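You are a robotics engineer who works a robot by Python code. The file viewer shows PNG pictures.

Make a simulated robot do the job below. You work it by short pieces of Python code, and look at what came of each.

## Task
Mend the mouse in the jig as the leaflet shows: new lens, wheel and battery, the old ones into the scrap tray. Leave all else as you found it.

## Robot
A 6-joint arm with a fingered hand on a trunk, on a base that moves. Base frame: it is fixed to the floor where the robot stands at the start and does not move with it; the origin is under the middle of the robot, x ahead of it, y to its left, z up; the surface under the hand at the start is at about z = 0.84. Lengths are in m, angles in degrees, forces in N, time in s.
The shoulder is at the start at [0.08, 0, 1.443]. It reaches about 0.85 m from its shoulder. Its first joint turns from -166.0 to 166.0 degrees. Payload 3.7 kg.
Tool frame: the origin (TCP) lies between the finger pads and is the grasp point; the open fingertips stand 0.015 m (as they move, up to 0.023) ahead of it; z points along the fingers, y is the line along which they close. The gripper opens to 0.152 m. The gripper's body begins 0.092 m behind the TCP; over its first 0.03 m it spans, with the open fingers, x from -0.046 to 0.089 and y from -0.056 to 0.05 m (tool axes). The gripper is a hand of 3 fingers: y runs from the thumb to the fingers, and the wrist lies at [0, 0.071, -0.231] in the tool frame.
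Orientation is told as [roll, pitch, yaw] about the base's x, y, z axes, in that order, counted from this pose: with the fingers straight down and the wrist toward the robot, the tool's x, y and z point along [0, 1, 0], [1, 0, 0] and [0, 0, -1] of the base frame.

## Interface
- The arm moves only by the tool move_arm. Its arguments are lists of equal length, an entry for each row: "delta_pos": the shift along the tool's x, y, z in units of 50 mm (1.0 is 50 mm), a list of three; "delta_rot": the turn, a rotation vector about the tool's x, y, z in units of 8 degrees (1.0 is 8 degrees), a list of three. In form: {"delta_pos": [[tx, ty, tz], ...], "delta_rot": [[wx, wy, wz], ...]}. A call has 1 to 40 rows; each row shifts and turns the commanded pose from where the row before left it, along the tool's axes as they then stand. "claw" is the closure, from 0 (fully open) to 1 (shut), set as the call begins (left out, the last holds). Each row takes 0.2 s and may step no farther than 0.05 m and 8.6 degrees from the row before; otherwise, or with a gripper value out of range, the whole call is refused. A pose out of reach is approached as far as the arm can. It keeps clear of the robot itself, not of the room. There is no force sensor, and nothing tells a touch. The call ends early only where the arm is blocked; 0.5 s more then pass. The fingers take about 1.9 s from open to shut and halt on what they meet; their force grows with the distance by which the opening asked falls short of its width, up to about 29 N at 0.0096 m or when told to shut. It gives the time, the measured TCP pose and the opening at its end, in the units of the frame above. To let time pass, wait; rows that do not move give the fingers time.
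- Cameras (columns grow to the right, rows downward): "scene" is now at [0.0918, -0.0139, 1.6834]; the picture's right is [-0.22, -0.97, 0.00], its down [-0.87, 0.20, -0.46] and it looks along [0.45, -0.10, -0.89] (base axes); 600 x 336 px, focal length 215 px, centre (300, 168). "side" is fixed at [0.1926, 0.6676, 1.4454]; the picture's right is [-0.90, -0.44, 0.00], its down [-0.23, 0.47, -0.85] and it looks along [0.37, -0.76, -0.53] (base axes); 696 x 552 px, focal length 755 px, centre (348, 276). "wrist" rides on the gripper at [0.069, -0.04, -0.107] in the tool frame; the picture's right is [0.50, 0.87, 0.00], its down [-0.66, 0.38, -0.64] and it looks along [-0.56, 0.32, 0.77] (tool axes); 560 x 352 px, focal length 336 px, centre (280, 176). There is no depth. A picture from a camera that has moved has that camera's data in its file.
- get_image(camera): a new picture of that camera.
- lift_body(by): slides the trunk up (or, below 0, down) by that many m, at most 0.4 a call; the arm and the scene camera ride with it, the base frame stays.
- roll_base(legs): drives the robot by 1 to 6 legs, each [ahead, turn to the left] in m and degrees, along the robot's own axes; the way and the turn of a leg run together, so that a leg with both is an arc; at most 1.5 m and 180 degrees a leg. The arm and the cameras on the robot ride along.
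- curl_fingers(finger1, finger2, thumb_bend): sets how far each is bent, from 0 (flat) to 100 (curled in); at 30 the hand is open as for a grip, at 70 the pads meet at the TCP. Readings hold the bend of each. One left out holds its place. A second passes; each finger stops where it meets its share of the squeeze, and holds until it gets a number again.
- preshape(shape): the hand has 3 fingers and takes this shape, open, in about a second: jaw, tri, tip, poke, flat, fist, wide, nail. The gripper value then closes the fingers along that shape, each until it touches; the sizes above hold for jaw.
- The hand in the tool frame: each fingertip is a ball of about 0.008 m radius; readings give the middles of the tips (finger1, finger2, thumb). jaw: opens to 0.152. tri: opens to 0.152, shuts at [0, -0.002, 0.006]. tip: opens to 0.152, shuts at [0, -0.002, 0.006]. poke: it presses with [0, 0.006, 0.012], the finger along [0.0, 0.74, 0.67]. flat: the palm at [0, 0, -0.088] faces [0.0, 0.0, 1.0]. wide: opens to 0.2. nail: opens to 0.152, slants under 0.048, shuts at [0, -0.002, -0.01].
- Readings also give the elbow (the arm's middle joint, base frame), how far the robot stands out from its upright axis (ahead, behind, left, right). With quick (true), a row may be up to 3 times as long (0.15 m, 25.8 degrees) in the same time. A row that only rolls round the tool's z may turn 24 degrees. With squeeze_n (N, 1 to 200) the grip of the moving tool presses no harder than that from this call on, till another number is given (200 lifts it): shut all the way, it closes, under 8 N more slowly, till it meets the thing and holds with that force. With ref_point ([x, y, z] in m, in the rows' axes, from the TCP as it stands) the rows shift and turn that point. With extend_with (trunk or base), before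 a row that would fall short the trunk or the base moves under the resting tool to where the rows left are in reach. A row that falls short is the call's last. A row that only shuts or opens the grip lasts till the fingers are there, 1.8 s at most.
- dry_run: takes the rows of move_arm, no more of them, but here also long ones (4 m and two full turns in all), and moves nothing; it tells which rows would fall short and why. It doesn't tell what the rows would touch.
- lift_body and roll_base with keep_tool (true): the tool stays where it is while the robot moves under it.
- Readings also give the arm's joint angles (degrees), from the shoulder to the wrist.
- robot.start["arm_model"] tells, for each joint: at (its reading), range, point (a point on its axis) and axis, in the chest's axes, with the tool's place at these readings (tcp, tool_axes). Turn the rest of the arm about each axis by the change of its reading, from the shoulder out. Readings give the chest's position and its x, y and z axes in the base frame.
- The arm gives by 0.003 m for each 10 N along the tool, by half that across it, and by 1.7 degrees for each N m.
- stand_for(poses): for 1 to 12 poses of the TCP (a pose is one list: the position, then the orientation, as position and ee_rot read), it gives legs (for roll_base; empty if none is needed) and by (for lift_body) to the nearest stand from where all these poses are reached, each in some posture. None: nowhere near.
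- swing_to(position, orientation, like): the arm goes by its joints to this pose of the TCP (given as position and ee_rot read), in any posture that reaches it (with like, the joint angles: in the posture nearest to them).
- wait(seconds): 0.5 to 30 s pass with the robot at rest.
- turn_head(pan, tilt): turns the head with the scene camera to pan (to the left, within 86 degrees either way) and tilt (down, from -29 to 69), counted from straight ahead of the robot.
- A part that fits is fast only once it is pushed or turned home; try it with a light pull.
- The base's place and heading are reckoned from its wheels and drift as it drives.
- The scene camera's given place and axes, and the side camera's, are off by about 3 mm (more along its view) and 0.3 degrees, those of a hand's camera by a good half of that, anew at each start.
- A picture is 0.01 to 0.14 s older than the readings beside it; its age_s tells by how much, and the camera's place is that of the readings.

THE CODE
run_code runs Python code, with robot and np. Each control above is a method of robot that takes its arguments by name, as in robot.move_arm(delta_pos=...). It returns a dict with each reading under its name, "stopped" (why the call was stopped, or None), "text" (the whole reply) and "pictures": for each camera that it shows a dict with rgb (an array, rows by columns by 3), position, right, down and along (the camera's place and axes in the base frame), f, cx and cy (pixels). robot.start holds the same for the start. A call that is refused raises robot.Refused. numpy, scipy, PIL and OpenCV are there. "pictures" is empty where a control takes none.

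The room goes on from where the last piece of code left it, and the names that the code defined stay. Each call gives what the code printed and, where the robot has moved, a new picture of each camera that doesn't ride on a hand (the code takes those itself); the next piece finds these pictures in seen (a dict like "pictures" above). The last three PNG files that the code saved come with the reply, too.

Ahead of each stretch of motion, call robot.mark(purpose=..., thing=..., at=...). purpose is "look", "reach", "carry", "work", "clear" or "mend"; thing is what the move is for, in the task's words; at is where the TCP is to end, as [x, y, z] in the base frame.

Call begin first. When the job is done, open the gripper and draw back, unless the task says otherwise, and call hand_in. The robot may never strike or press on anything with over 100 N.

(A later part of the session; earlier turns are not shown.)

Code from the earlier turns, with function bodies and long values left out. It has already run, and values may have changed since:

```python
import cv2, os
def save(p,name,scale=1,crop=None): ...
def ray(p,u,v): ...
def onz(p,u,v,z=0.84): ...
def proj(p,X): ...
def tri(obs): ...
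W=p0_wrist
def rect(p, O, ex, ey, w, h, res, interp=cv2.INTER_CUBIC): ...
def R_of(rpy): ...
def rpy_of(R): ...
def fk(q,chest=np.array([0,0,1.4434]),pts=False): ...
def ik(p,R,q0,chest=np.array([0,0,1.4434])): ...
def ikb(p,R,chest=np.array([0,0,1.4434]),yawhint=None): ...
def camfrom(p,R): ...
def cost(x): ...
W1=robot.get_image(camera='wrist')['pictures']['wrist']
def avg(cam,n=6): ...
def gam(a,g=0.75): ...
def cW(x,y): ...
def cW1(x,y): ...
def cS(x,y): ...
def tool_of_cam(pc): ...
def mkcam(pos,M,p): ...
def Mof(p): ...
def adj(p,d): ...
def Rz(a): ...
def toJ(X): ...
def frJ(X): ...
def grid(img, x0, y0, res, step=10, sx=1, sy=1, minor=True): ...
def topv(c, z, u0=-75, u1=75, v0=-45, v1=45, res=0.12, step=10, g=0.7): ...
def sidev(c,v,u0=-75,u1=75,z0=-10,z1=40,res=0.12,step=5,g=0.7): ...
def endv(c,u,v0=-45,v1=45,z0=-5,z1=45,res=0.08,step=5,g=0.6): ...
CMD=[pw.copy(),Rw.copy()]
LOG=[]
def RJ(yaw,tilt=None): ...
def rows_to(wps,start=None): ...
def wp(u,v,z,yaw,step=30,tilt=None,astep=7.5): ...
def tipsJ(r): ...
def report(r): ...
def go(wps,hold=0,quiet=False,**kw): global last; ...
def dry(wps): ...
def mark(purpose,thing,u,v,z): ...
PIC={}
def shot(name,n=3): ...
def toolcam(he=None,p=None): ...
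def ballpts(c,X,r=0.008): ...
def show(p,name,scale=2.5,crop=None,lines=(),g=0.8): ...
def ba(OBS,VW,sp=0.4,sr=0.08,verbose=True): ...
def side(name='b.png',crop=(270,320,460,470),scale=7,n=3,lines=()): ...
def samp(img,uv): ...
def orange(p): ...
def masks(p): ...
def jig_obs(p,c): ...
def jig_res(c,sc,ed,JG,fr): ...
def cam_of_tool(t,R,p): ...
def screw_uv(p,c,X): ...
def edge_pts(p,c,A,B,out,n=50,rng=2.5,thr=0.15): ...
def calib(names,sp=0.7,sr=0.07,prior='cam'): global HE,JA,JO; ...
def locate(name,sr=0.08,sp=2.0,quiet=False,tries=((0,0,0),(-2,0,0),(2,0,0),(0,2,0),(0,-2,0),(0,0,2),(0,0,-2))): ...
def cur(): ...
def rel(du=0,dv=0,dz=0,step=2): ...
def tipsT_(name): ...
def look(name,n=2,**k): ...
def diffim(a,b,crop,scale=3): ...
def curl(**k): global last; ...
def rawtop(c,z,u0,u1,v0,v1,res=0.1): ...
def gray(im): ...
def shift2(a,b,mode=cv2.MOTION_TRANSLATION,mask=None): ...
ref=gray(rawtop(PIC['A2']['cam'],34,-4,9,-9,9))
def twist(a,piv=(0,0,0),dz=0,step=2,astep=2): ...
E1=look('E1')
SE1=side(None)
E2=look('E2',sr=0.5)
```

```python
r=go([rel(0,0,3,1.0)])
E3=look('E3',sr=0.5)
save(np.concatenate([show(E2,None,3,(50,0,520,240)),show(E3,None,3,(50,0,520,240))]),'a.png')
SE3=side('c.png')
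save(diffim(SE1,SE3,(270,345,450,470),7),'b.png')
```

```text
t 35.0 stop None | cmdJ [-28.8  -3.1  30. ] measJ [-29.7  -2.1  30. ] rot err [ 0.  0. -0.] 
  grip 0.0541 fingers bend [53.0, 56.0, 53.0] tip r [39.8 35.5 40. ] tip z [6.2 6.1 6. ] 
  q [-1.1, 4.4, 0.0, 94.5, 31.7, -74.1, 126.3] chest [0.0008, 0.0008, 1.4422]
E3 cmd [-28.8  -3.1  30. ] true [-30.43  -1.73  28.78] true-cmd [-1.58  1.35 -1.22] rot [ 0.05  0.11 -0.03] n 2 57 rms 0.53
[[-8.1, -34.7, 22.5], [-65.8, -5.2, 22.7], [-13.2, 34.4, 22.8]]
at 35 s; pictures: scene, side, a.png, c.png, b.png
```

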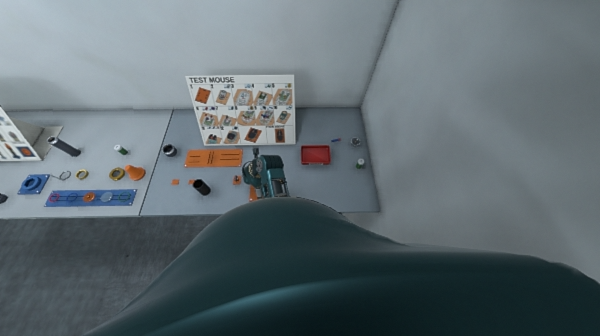

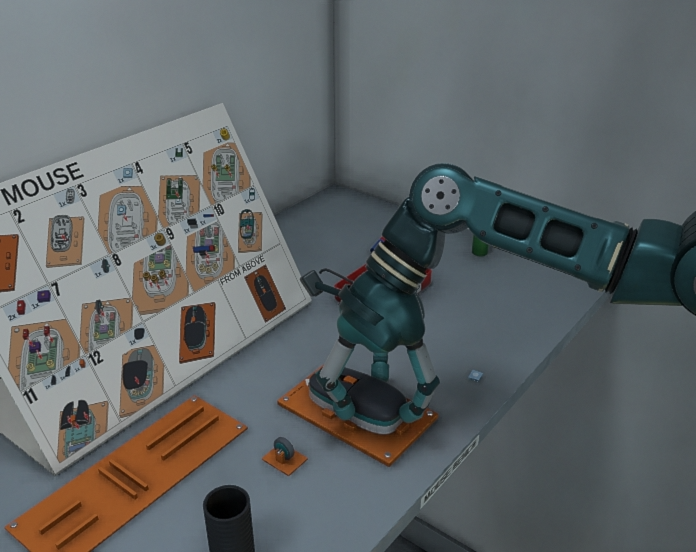

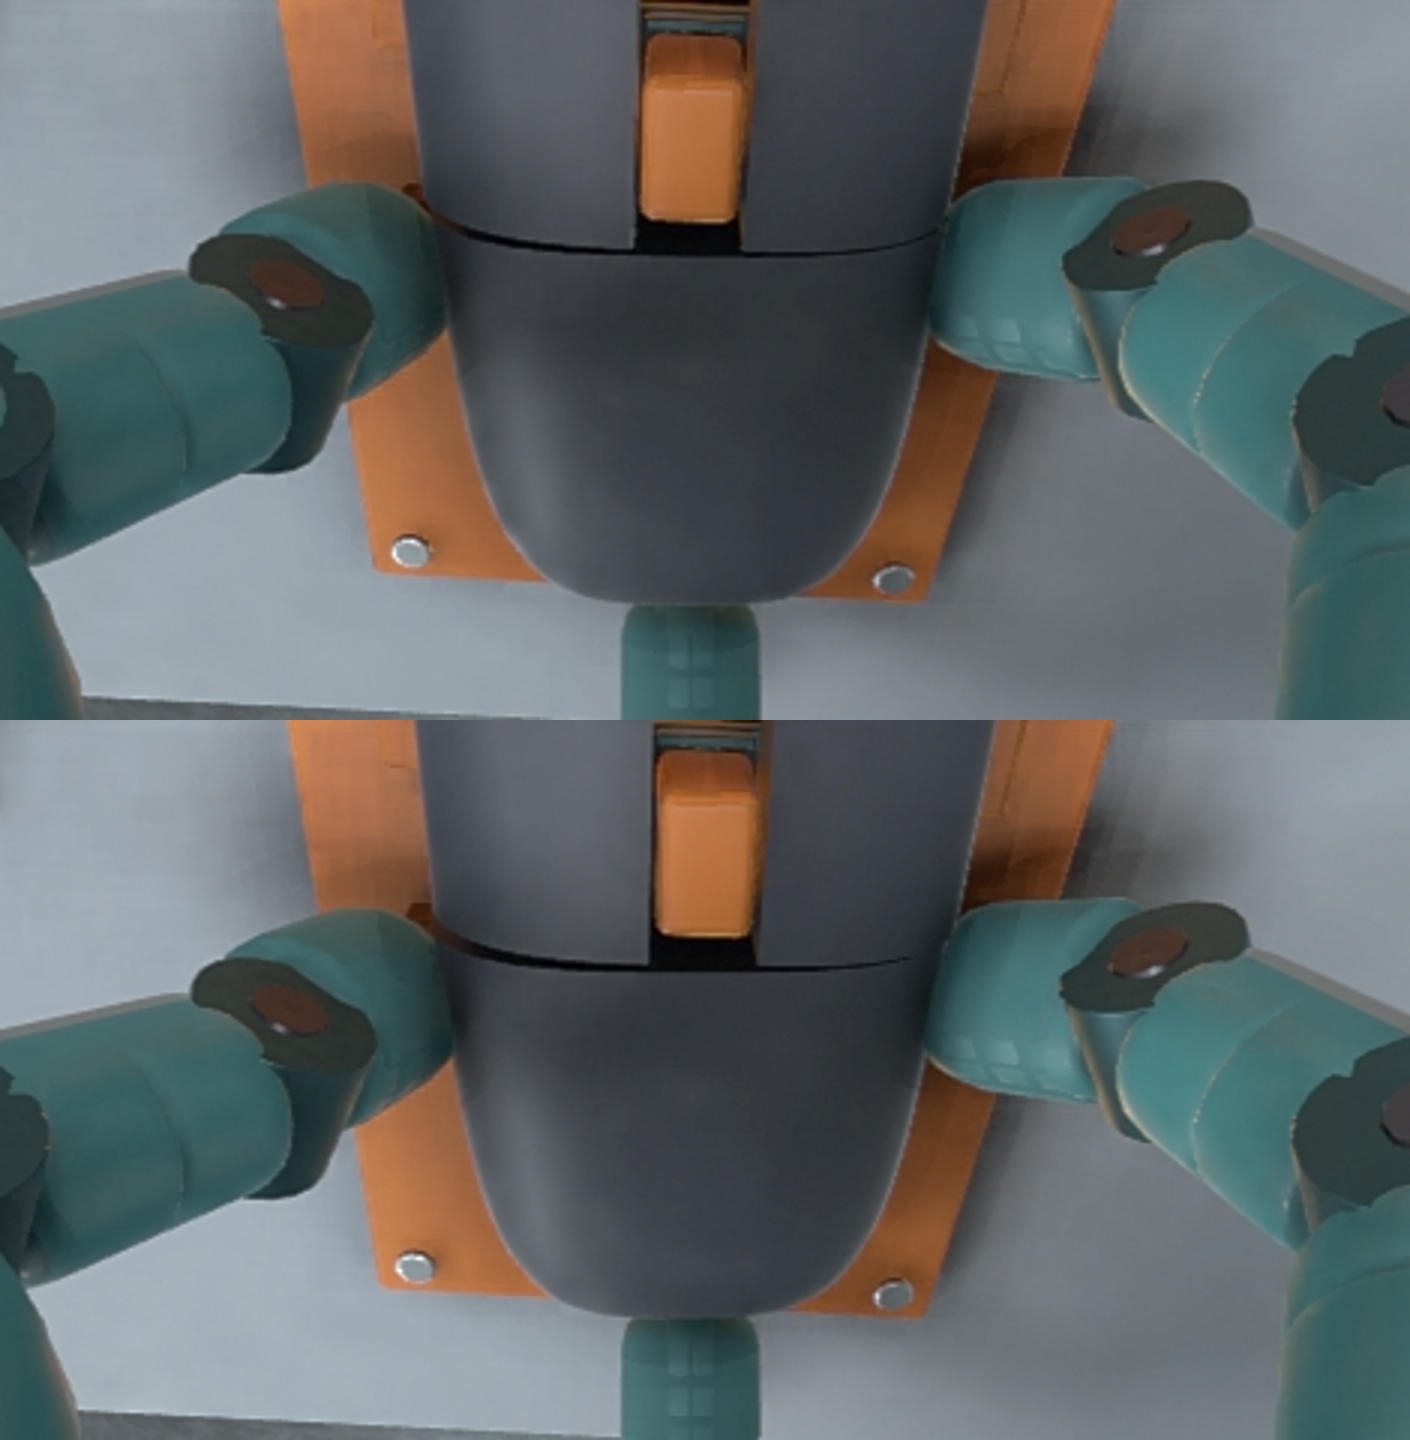

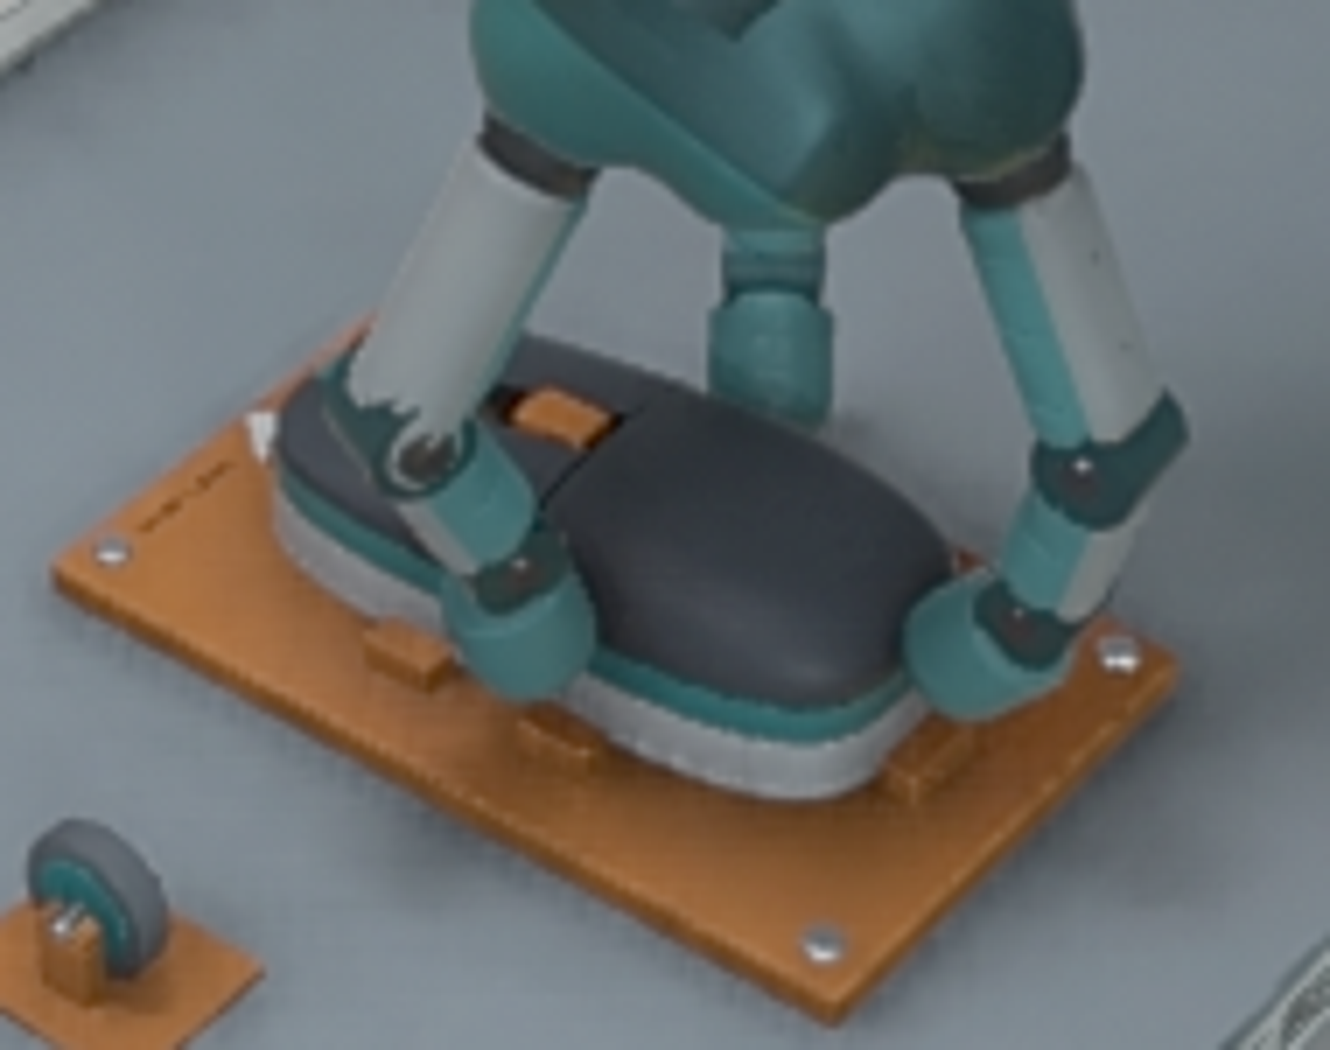

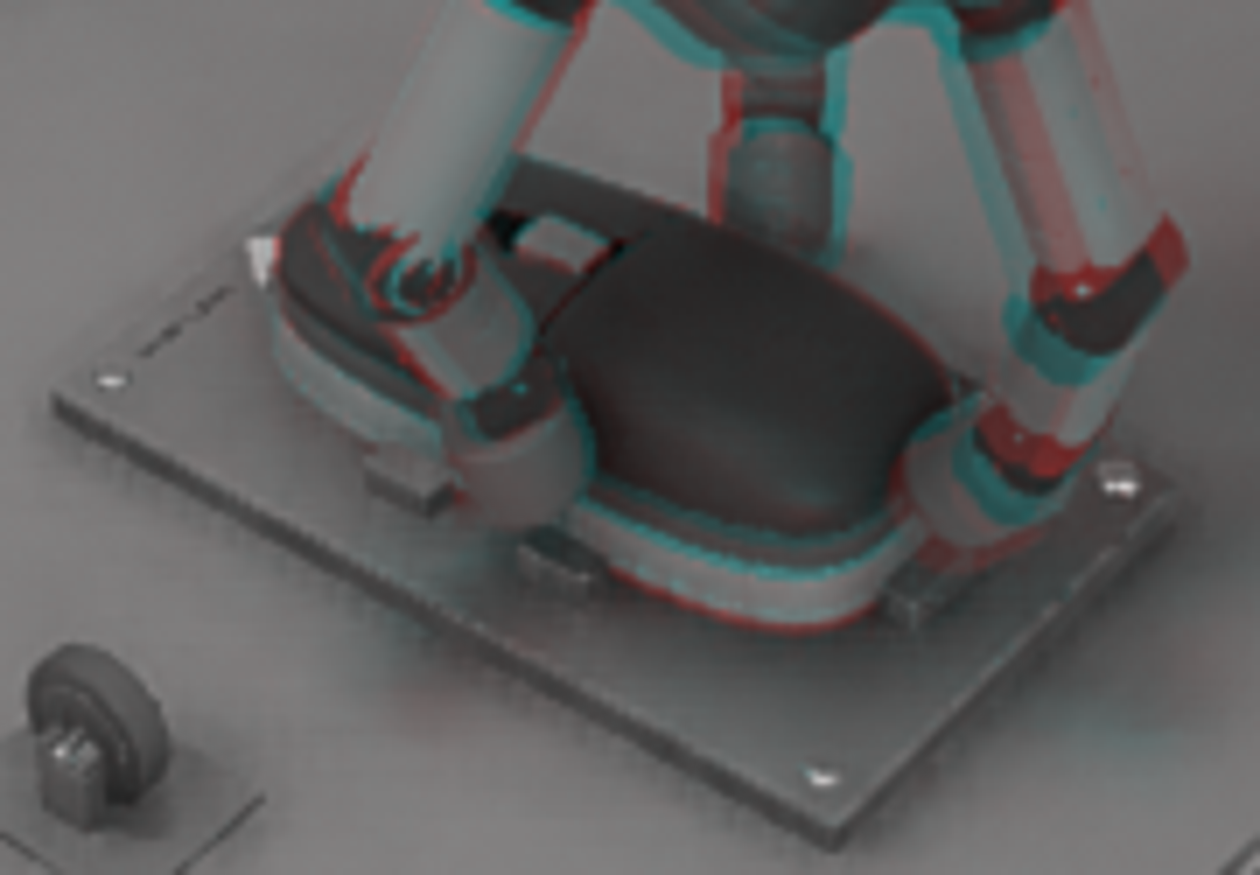

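```python
r=go([rel(0,0,-3.5,1.8)])
r=curl(finger1=50.5,thumb_bend=50.5,finger2=53.5)
mark('reach','mouse cover',-30,-0.6,31.5)
r=go([wp(-30,-0.6,31.5,-120,2.5,astep=2.5)])
F0=look('F0')
show(F0,'a.png',4,(120,0,440,220))
SF0=side('c.png')
```

```text
t 35.9 stop None | cmdJ [-28.8  -3.1  26.5] measJ [-30.6  -2.2  27.2] rot err [ 0.1 -0.2  0.1] 
  grip 0.0541 fingers bend [54.0, 56.0, 54.0] tip r [39.3 35.6 39.8] tip z [6.1 5.6 7.8] 
  q [-1.1, 4.3, 0.0, 94.2, 31.8, -73.5, 125.9] chest [-0.0006, 0.0007, 1.4416]
t 36.9 stop None | cmdJ [-28.8  -3.1  26.5] measJ [-30.2  -3.3  26.6] rot err [ 0.  0. -0.] 
  grip 0.0668 fingers bend [49.0, 53.0, 50.0] tip r [47.6 40.  47.5] tip z [6.6 5.3 6.1] 
  q [-1.0, 4.4, 0.0, 94.0, 31.8, -73.5, 125.8] chest [-0.0011, -0.0007, 1.4418]
t 38.0 stop None | cmdJ [-30.   -0.6  31.5] measJ [-31.3  -0.7  31.4] rot err [-0.  -0.1  0.1] 
  grip 0.0665 fingers bend [49.0, 53.0, 50.0] tip r [47.6 40.  47.5] tip z [6.6 5.3 6.1] 
  q [-2.2, 3.7, 0.0, 95.9, 29.2, -71.8, 131.5] chest [-0.0012, -0.0006, 1.4418]
F0 cmd [-30.   -0.6  31.5] true [-31.43   0.3   30.87] true-cmd [-1.43  0.9  -0.63] rot [0.01 0.01 0.01] n 2 61 rms 0.66
[[-7.0, -40.6, 24.3], [-71.5, 0.5, 25.6], [-8.0, 41.6, 24.8]]
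at 38 s; pictures: scene, side, a.png, c.png
```

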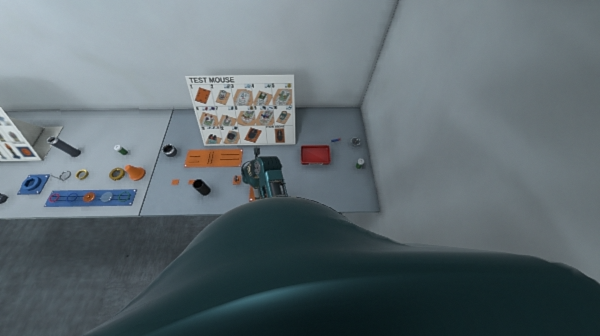

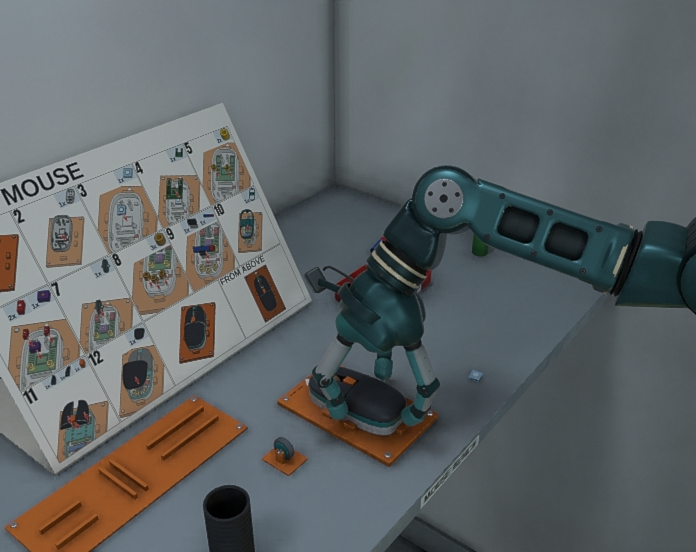

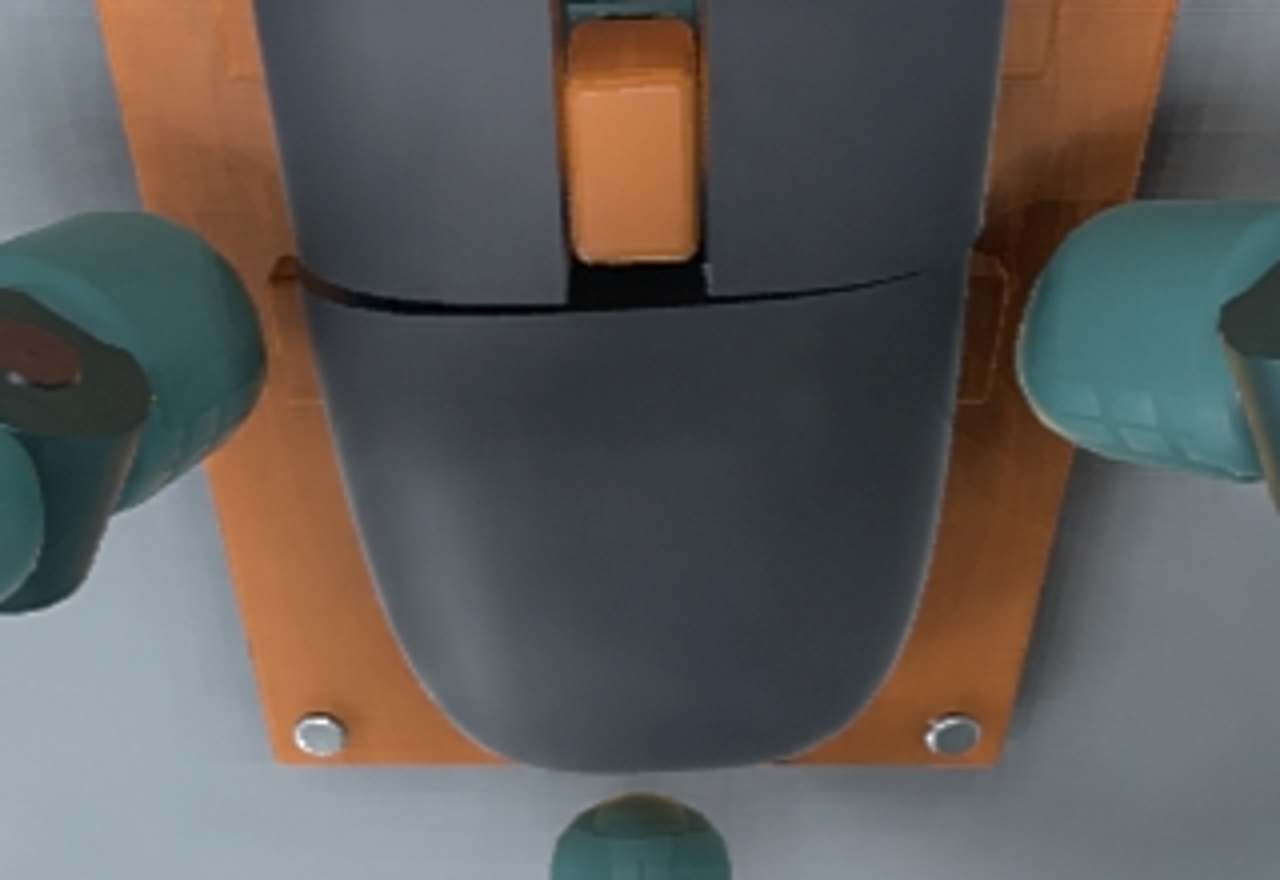

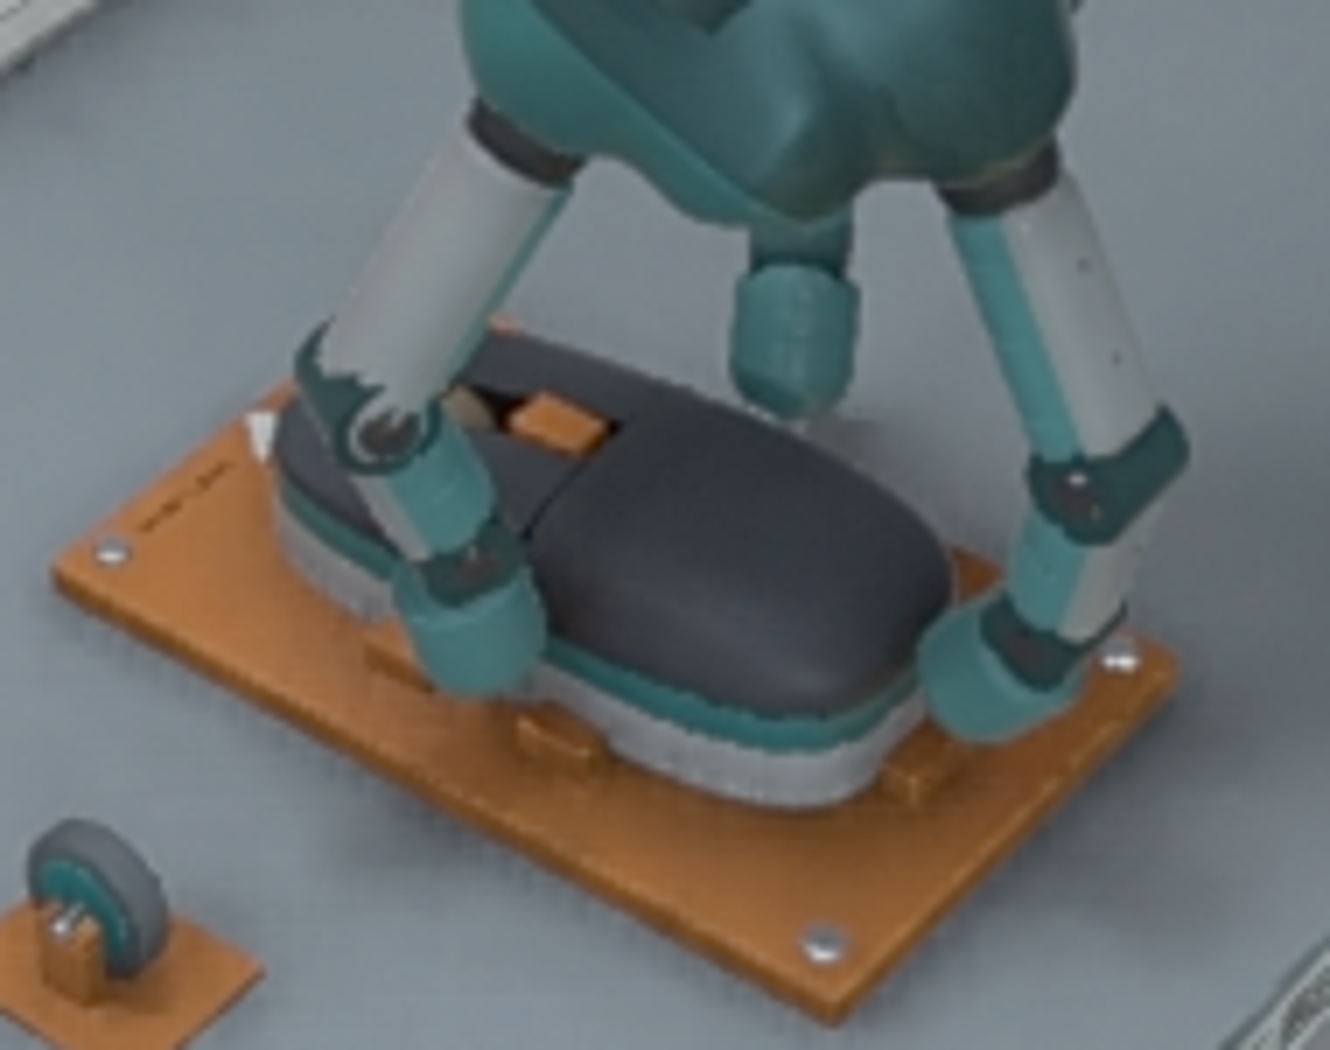

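```python
r=curl(finger1=54.3,thumb_bend=54.3,finger2=57.6)
r=go([],hold=1)
F1=look('F1')
mark('carry','mouse cover',-30,-0.6,37.5)
r=go([rel(0,0,6,1.5)])
F2=look('F2')
save(np.concatenate([show(F1,None,3,(50,0,520,240)),show(F2,None,3,(50,0,520,240))]),'a.png')
SF2=side('c.png')
```

```text
t 39.1 stop None | cmdJ [-30.   -0.6  31.5] measJ [-31.5  -0.3  31.9] rot err [-0.  -0.1  0.1] 
  grip 0.0524 fingers bend [54.0, 58.0, 54.0] tip r [40.5 31.6 39.3] tip z [7.2 4.9 5.9] 
  q [-2.2, 3.7, 0.0, 96.0, 29.3, -71.9, 131.5] chest [-0.0014, -0.0004, 1.4418]
t 39.4 stop None | cmdJ [-30.   -0.6  31.5] measJ [-30.2  -0.6  31.4] rot err [-0.1 -0.   0.1] 
  grip 0.0525 fingers bend [54.0, 58.0, 54.0] tip r [40.5 31.6 37.7] tip z [7.2 4.9 6. ] 
  q [-2.2, 3.7, 0.0, 96.0, 29.2, -71.9, 131.5] chest [-0.0014, -0.0004, 1.4418]
F1 cmd [-30.   -0.6  31.5] true [-31.65   0.56  31.41] true-cmd [-1.65  1.16 -0.09] rot [0.02 0.01 0.06] n 2 59 rms 0.57
[[-12.5, -35.1, 24.2], [-63.2, 0.1, 26.5], [-12.7, 33.2, 25.4]]
t 40.7 stop None | cmdJ [-30.   -0.6  37.5] measJ [-30.5  -1.   37.4] rot err [-0.  -0.1  0.1] 
  grip 0.0567 fingers bend [53.0, 54.0, 54.0] tip r [40.2 38.3 41.9] tip z [4.8 7.9 7. ] 
  q [-2.2, 3.8, 0.0, 97.0, 29.0, -72.8, 132.1] chest [-0.0009, -0.0006, 1.4418]
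F2 cmd [-30.   -0.6  37.5] true [-30.84   0.27  36.51] true-cmd [-0.84  0.87 -0.99] rot [0.01 0.01 0.02] n 2 60 rms 0.58
[[-10.8, -34.6, 31.7], [-69.1, 0.5, 28.6], [-9.6, 36.4, 29.5]]
at 41 s; pictures: scene, side, a.png, c.png
```

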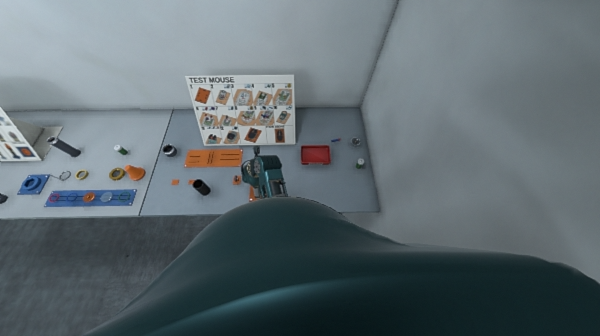

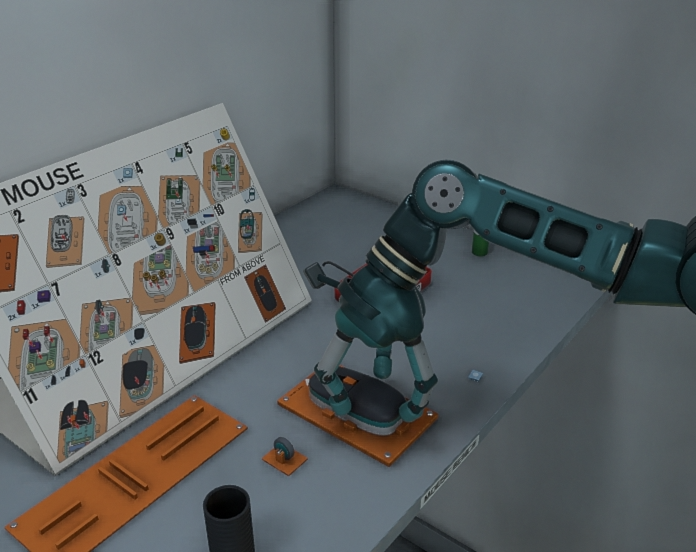

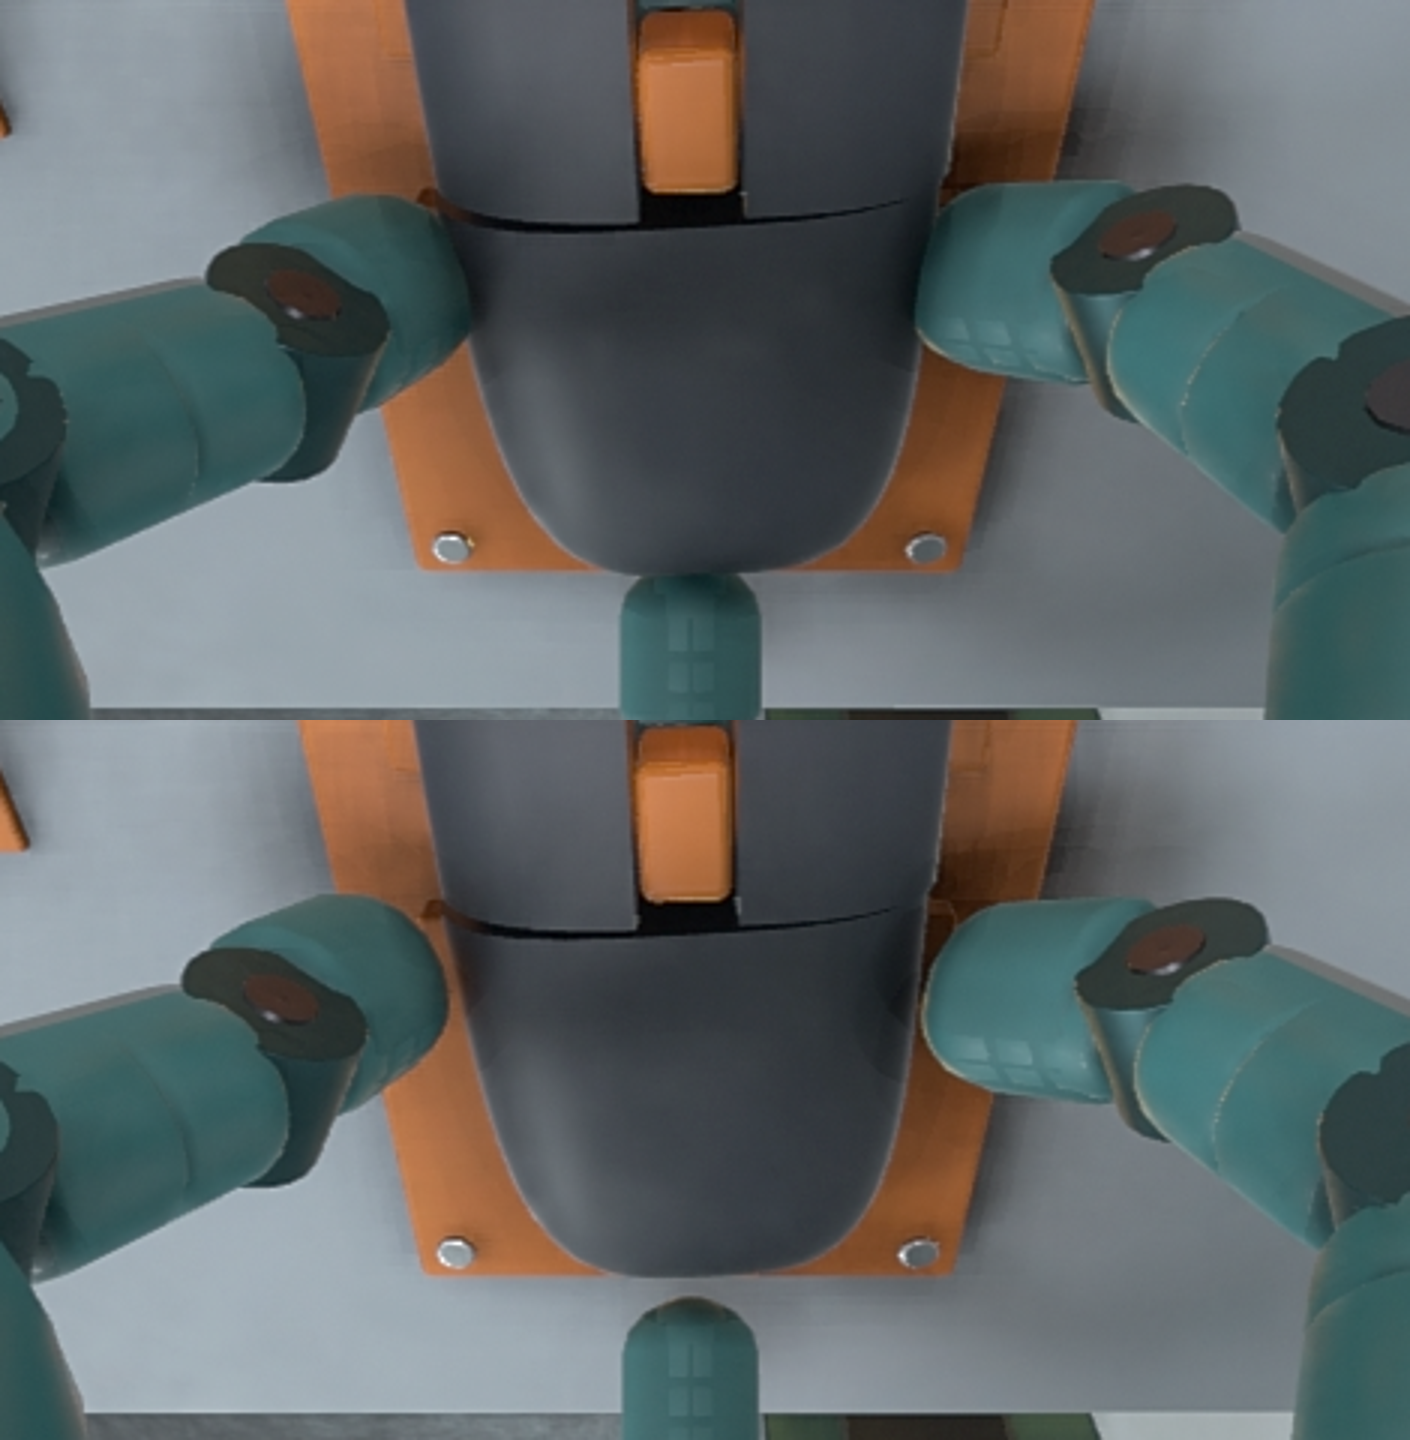

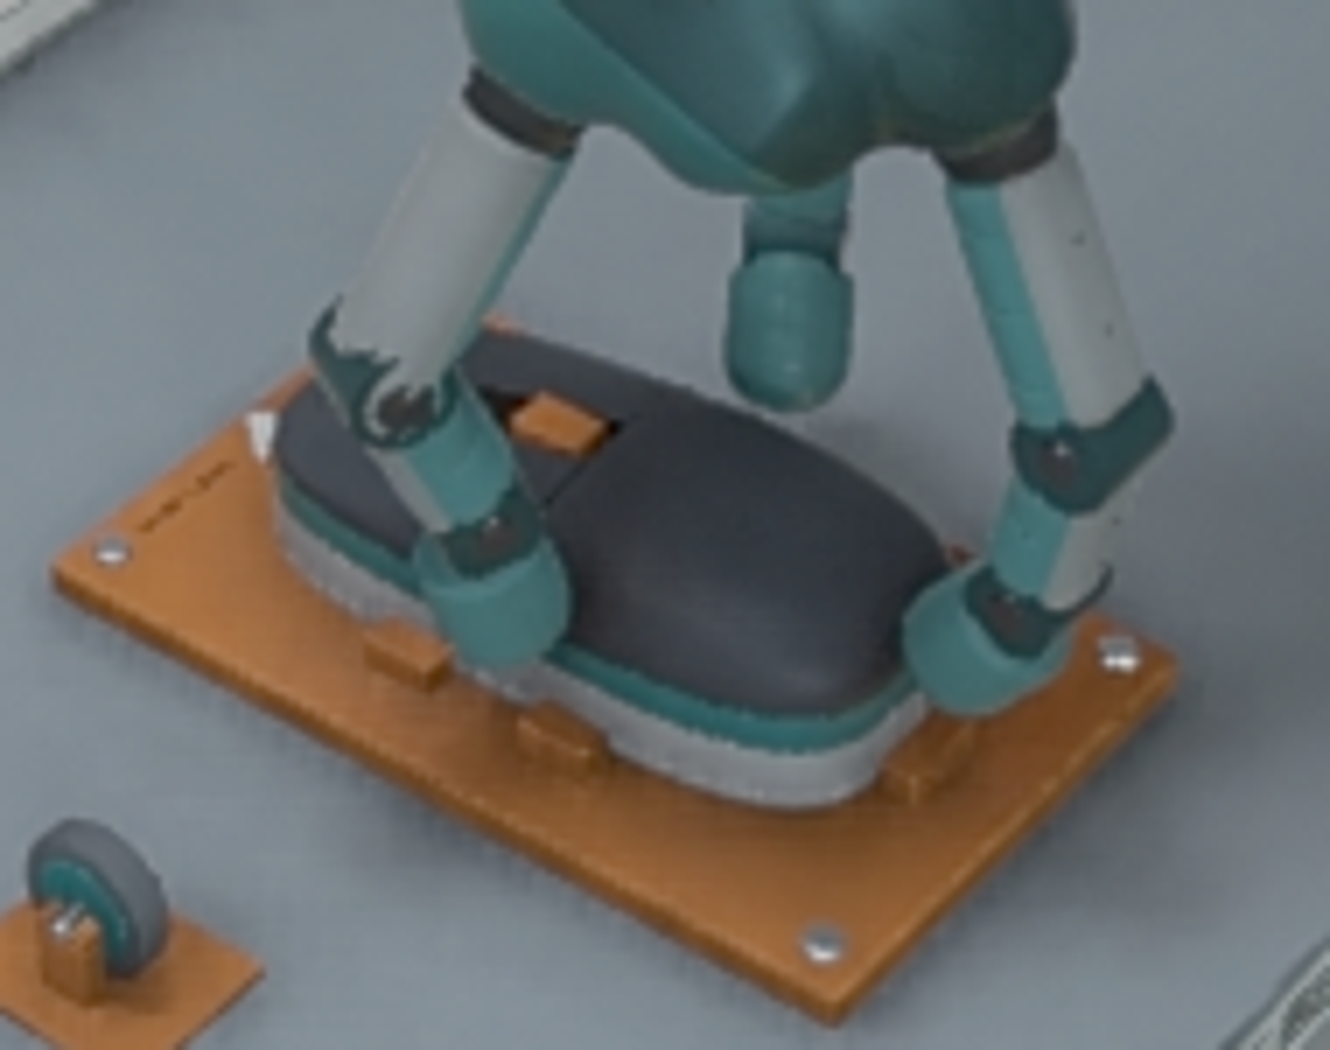

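```python
print(LOG[-1][2]['text'])
r=robot.wait(seconds=0.5);LOG.append((CMD[0].copy(),CMD[1].copy(),{a:v for a,v in r.items() if a!='pictures'}));report(r)
F3=look('F3')
save(np.concatenate([show(F2,None,3,(50,0,520,240)),show(F3,None,3,(50,0,520,240))]),'a.png')
for l in LOG[-12:]: print(l[2]['clock'],l[2]['bend'],l[2]['fingertips'],l[2]['grip_width'])
```

```text
clock: 40.7
position: [0.4469, 0.0651, 0.8874]
ee_rot: [0.1, 0.0, -131.6]
grip_width: 0.0567
shape: fingers
bend: [53.0, 54.0, 54.0]
fingertips: [[0.0348, 0.0202, 0.0048], [-0.0333, 0.0189, 0.0079], [0.0003, -0.0419, 0.007]]
joint angles: [-2.2, 3.8, 0.0, 97.0, 29.0, -72.8, 132.1]
elbow: [0.1342, 0.0004, 1.1005]
joints allow a turn about the tool's z of: [30.0, -70.0]
trunk travel left (down, up): [-0.804, 0.036]
robot x, y, heading: [0.0011, -0.0021, 0.0]
stands out: [0.557, 0.268, 0.304, 0.304]
chest position: [-0.0009, -0.0006, 1.4418]
chest axes: [[1.0, -0.0001, -0.0001], [0.0001, 1.0, 0.0], [0.0001, 0.0, 1.0]]
head pan, tilt: [-12.9, 62.8]
t 41.2 stop None | cmdJ [-30.   -0.6  37.5] measJ [-30.5  -0.9  37.4] rot err [-0.  -0.1  0.1] 
  grip 0.0523 fingers bend [54.0, 57.0, 54.0] tip r [38.1 34.1 38.7] tip z [6.2 6.3 5.7] 
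  q [-2.2, 3.8, 0.0, 97.0, 29.0, -72.8, 132.1] chest [-0.001, -0.0006, 1.4418]
F3 cmd [-30.   -0.6  37.5] true [-30.96   0.37  36.55] true-cmd [-0.96  0.97 -0.95] rot [0.01 0.   0.02] n 2 59 rms 0.56
[[-12.1, -32.7, 30.3], [-65.0, 0.2, 30.3], [-11.4, 33.7, 30.9]]
31.4 [49.0, 52.0, 49.0] [[0.0416, 0.0237, 0.0058], [-0.0365, 0.0211, 0.0062], [0.0006, -0.0479, 0.0058]] 0.068
32.7 [53.0, 56.0, 54.0] [[0.0344, 0.0201, 0.0062], [-0.0314, 0.0175, 0.0062], [0.0008, -0.039, 0.0064]] 0.0538
32.9 [53.0, 56.0, 54.0] [[0.0344, 0.0201, 0.0062], [-0.0314, 0.0175, 0.0062], [0.0008, -0.039, 0.0064]] 0.0538
34.0 [53.0, 56.0, 53.0] [[0.0344, 0.0201, 0.0062], [-0.031, 0.0182, 0.0051], [0.0002, -0.0414, 0.0065]] 0.0549
35.0 [53.0, 56.0, 53.0] [[0.0344, 0.0201, 0.0062], [-0.0304, 0.0184, 0.0061], [0.0, -0.04, 0.006]] 0.0541
35.9 [54.0, 56.0, 54.0] [[0.0337, 0.0203, 0.0061], [-0.0305, 0.0183, 0.0056], [-0.0001, -0.0398, 0.0078]] 0.0541
36.9 [49.0, 53.0, 50.0] [[0.0416, 0.0232, 0.0066], [-0.0348, 0.0198, 0.0053], [-0.0003, -0.0475, 0.0061]] 0.0668
38.0 [49.0, 53.0, 50.0] [[0.0416, 0.0232, 0.0066], [-0.0348, 0.0198, 0.0053], [-0.0003, -0.0475, 0.0061]] 0.0665
39.1 [54.0, 58.0, 54.0] [[0.0344, 0.0213, 0.0072], [-0.0271, 0.0162, 0.0049], [-0.0001, -0.0393, 0.0059]] 0.0524
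39.4 [54.0, 58.0, 54.0] [[0.0344, 0.0213, 0.0072], [-0.0271, 0.0162, 0.0049], [0.0001, -0.0377, 0.006]] 0.0525
40.7 [53.0, 54.0, 54.0] [[0.0348, 0.0202, 0.0048], [-0.0333, 0.0189, 0.0079], [0.0003, -0.0419, 0.007]] 0.0567
41.2 [54.0, 57.0, 54.0] [[0.0329, 0.0192, 0.0062], [-0.0294, 0.0172, 0.0063], [0.0003, -0.0387, 0.0057]] 0.0523
at 41 s; pictures: scene, side, a.png
```

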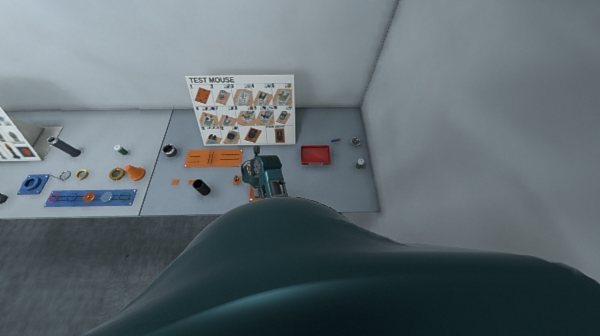

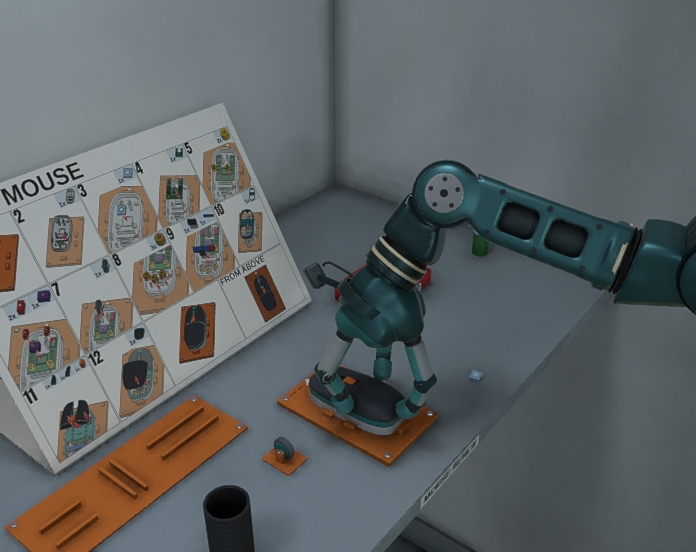

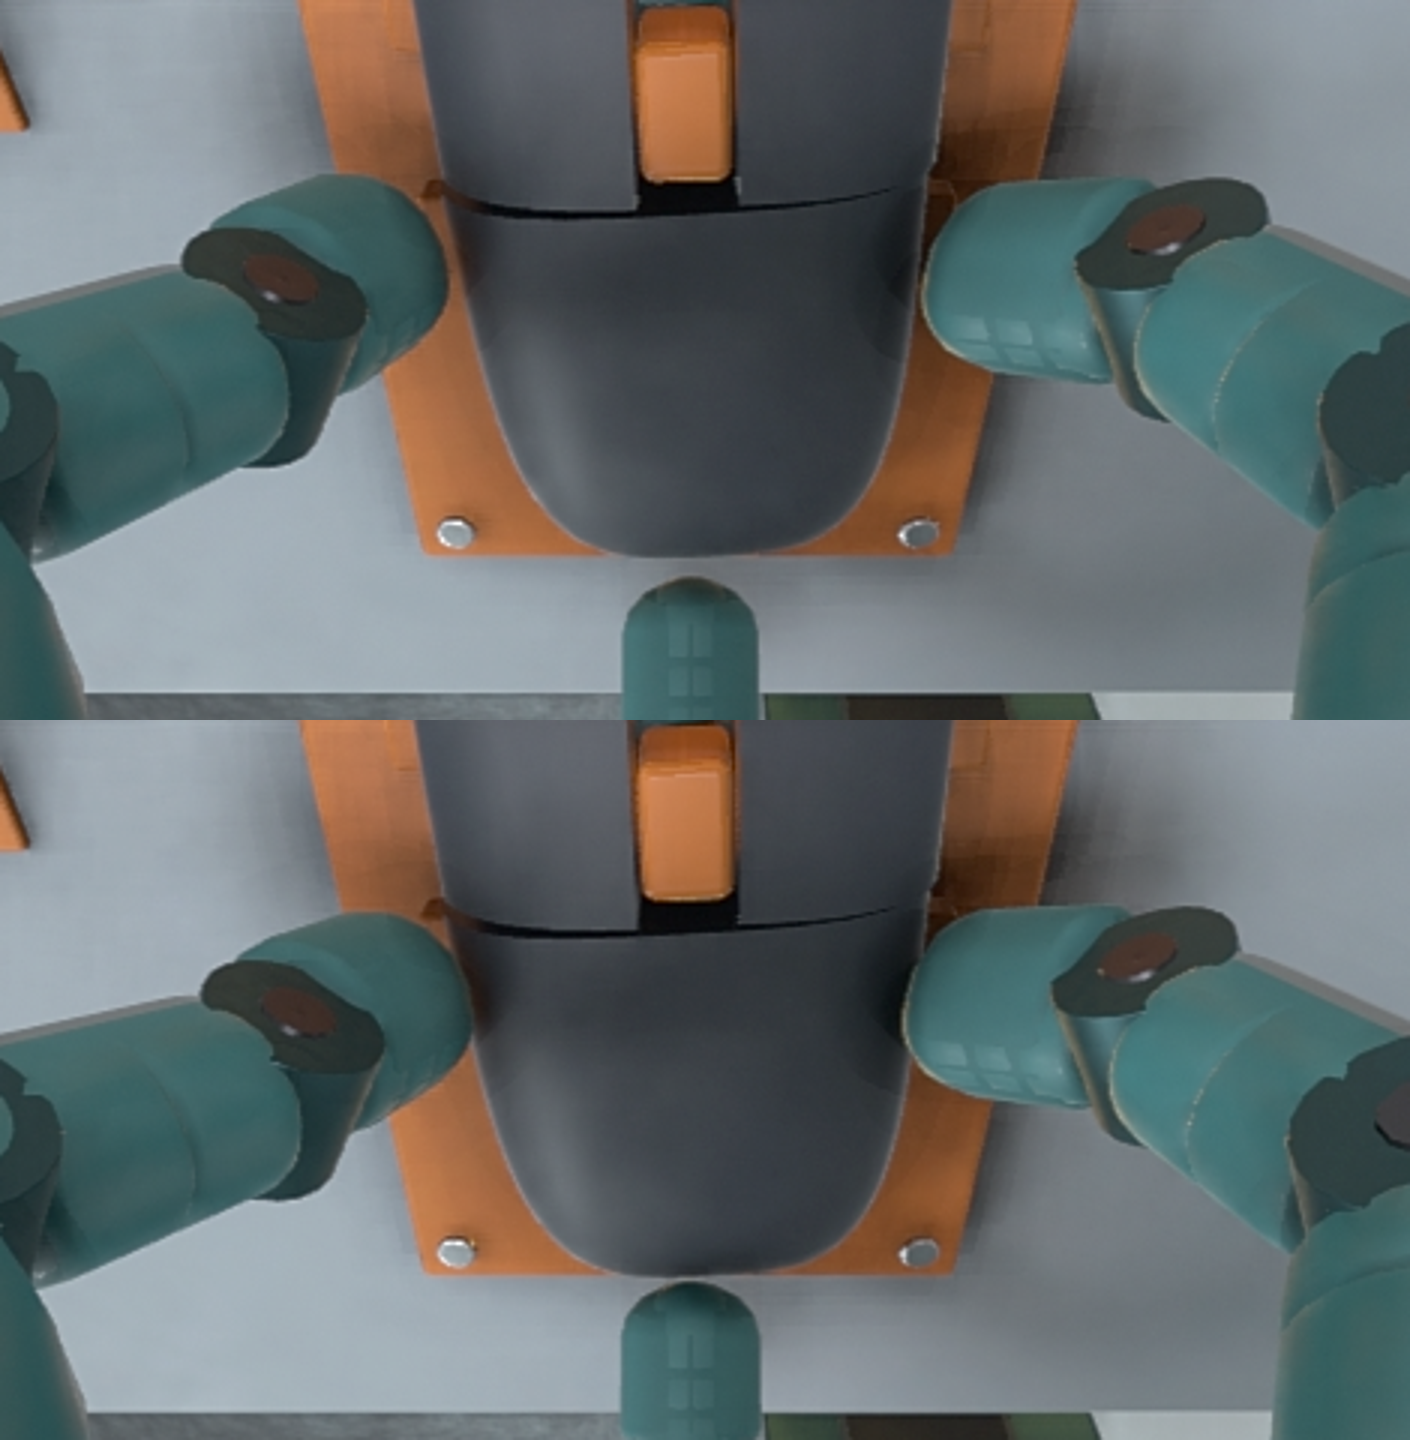

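```python
ims=[]
for n in ['A2','E1','E2','E3','F0','F1','F2','F3']:
    c=PIC[n]['cam'];im=gam(rawtop(c,33,-10,8,-31,31,0.05),0.55);im=np.ascontiguousarray(np.rot90(im,1))
    cv2.putText(im,n,(10,30),0,1,(255,255,0),2);ims.append(im[60:260] if False else im)
print(ims[0].shape)
save(np.concatenate(ims[:4],0),'a.png');save(np.concatenate(ims[4:],0),'b.png')
```

```text
(360, 1240, 3)
at 41 s; pictures: a.png, b.png
```

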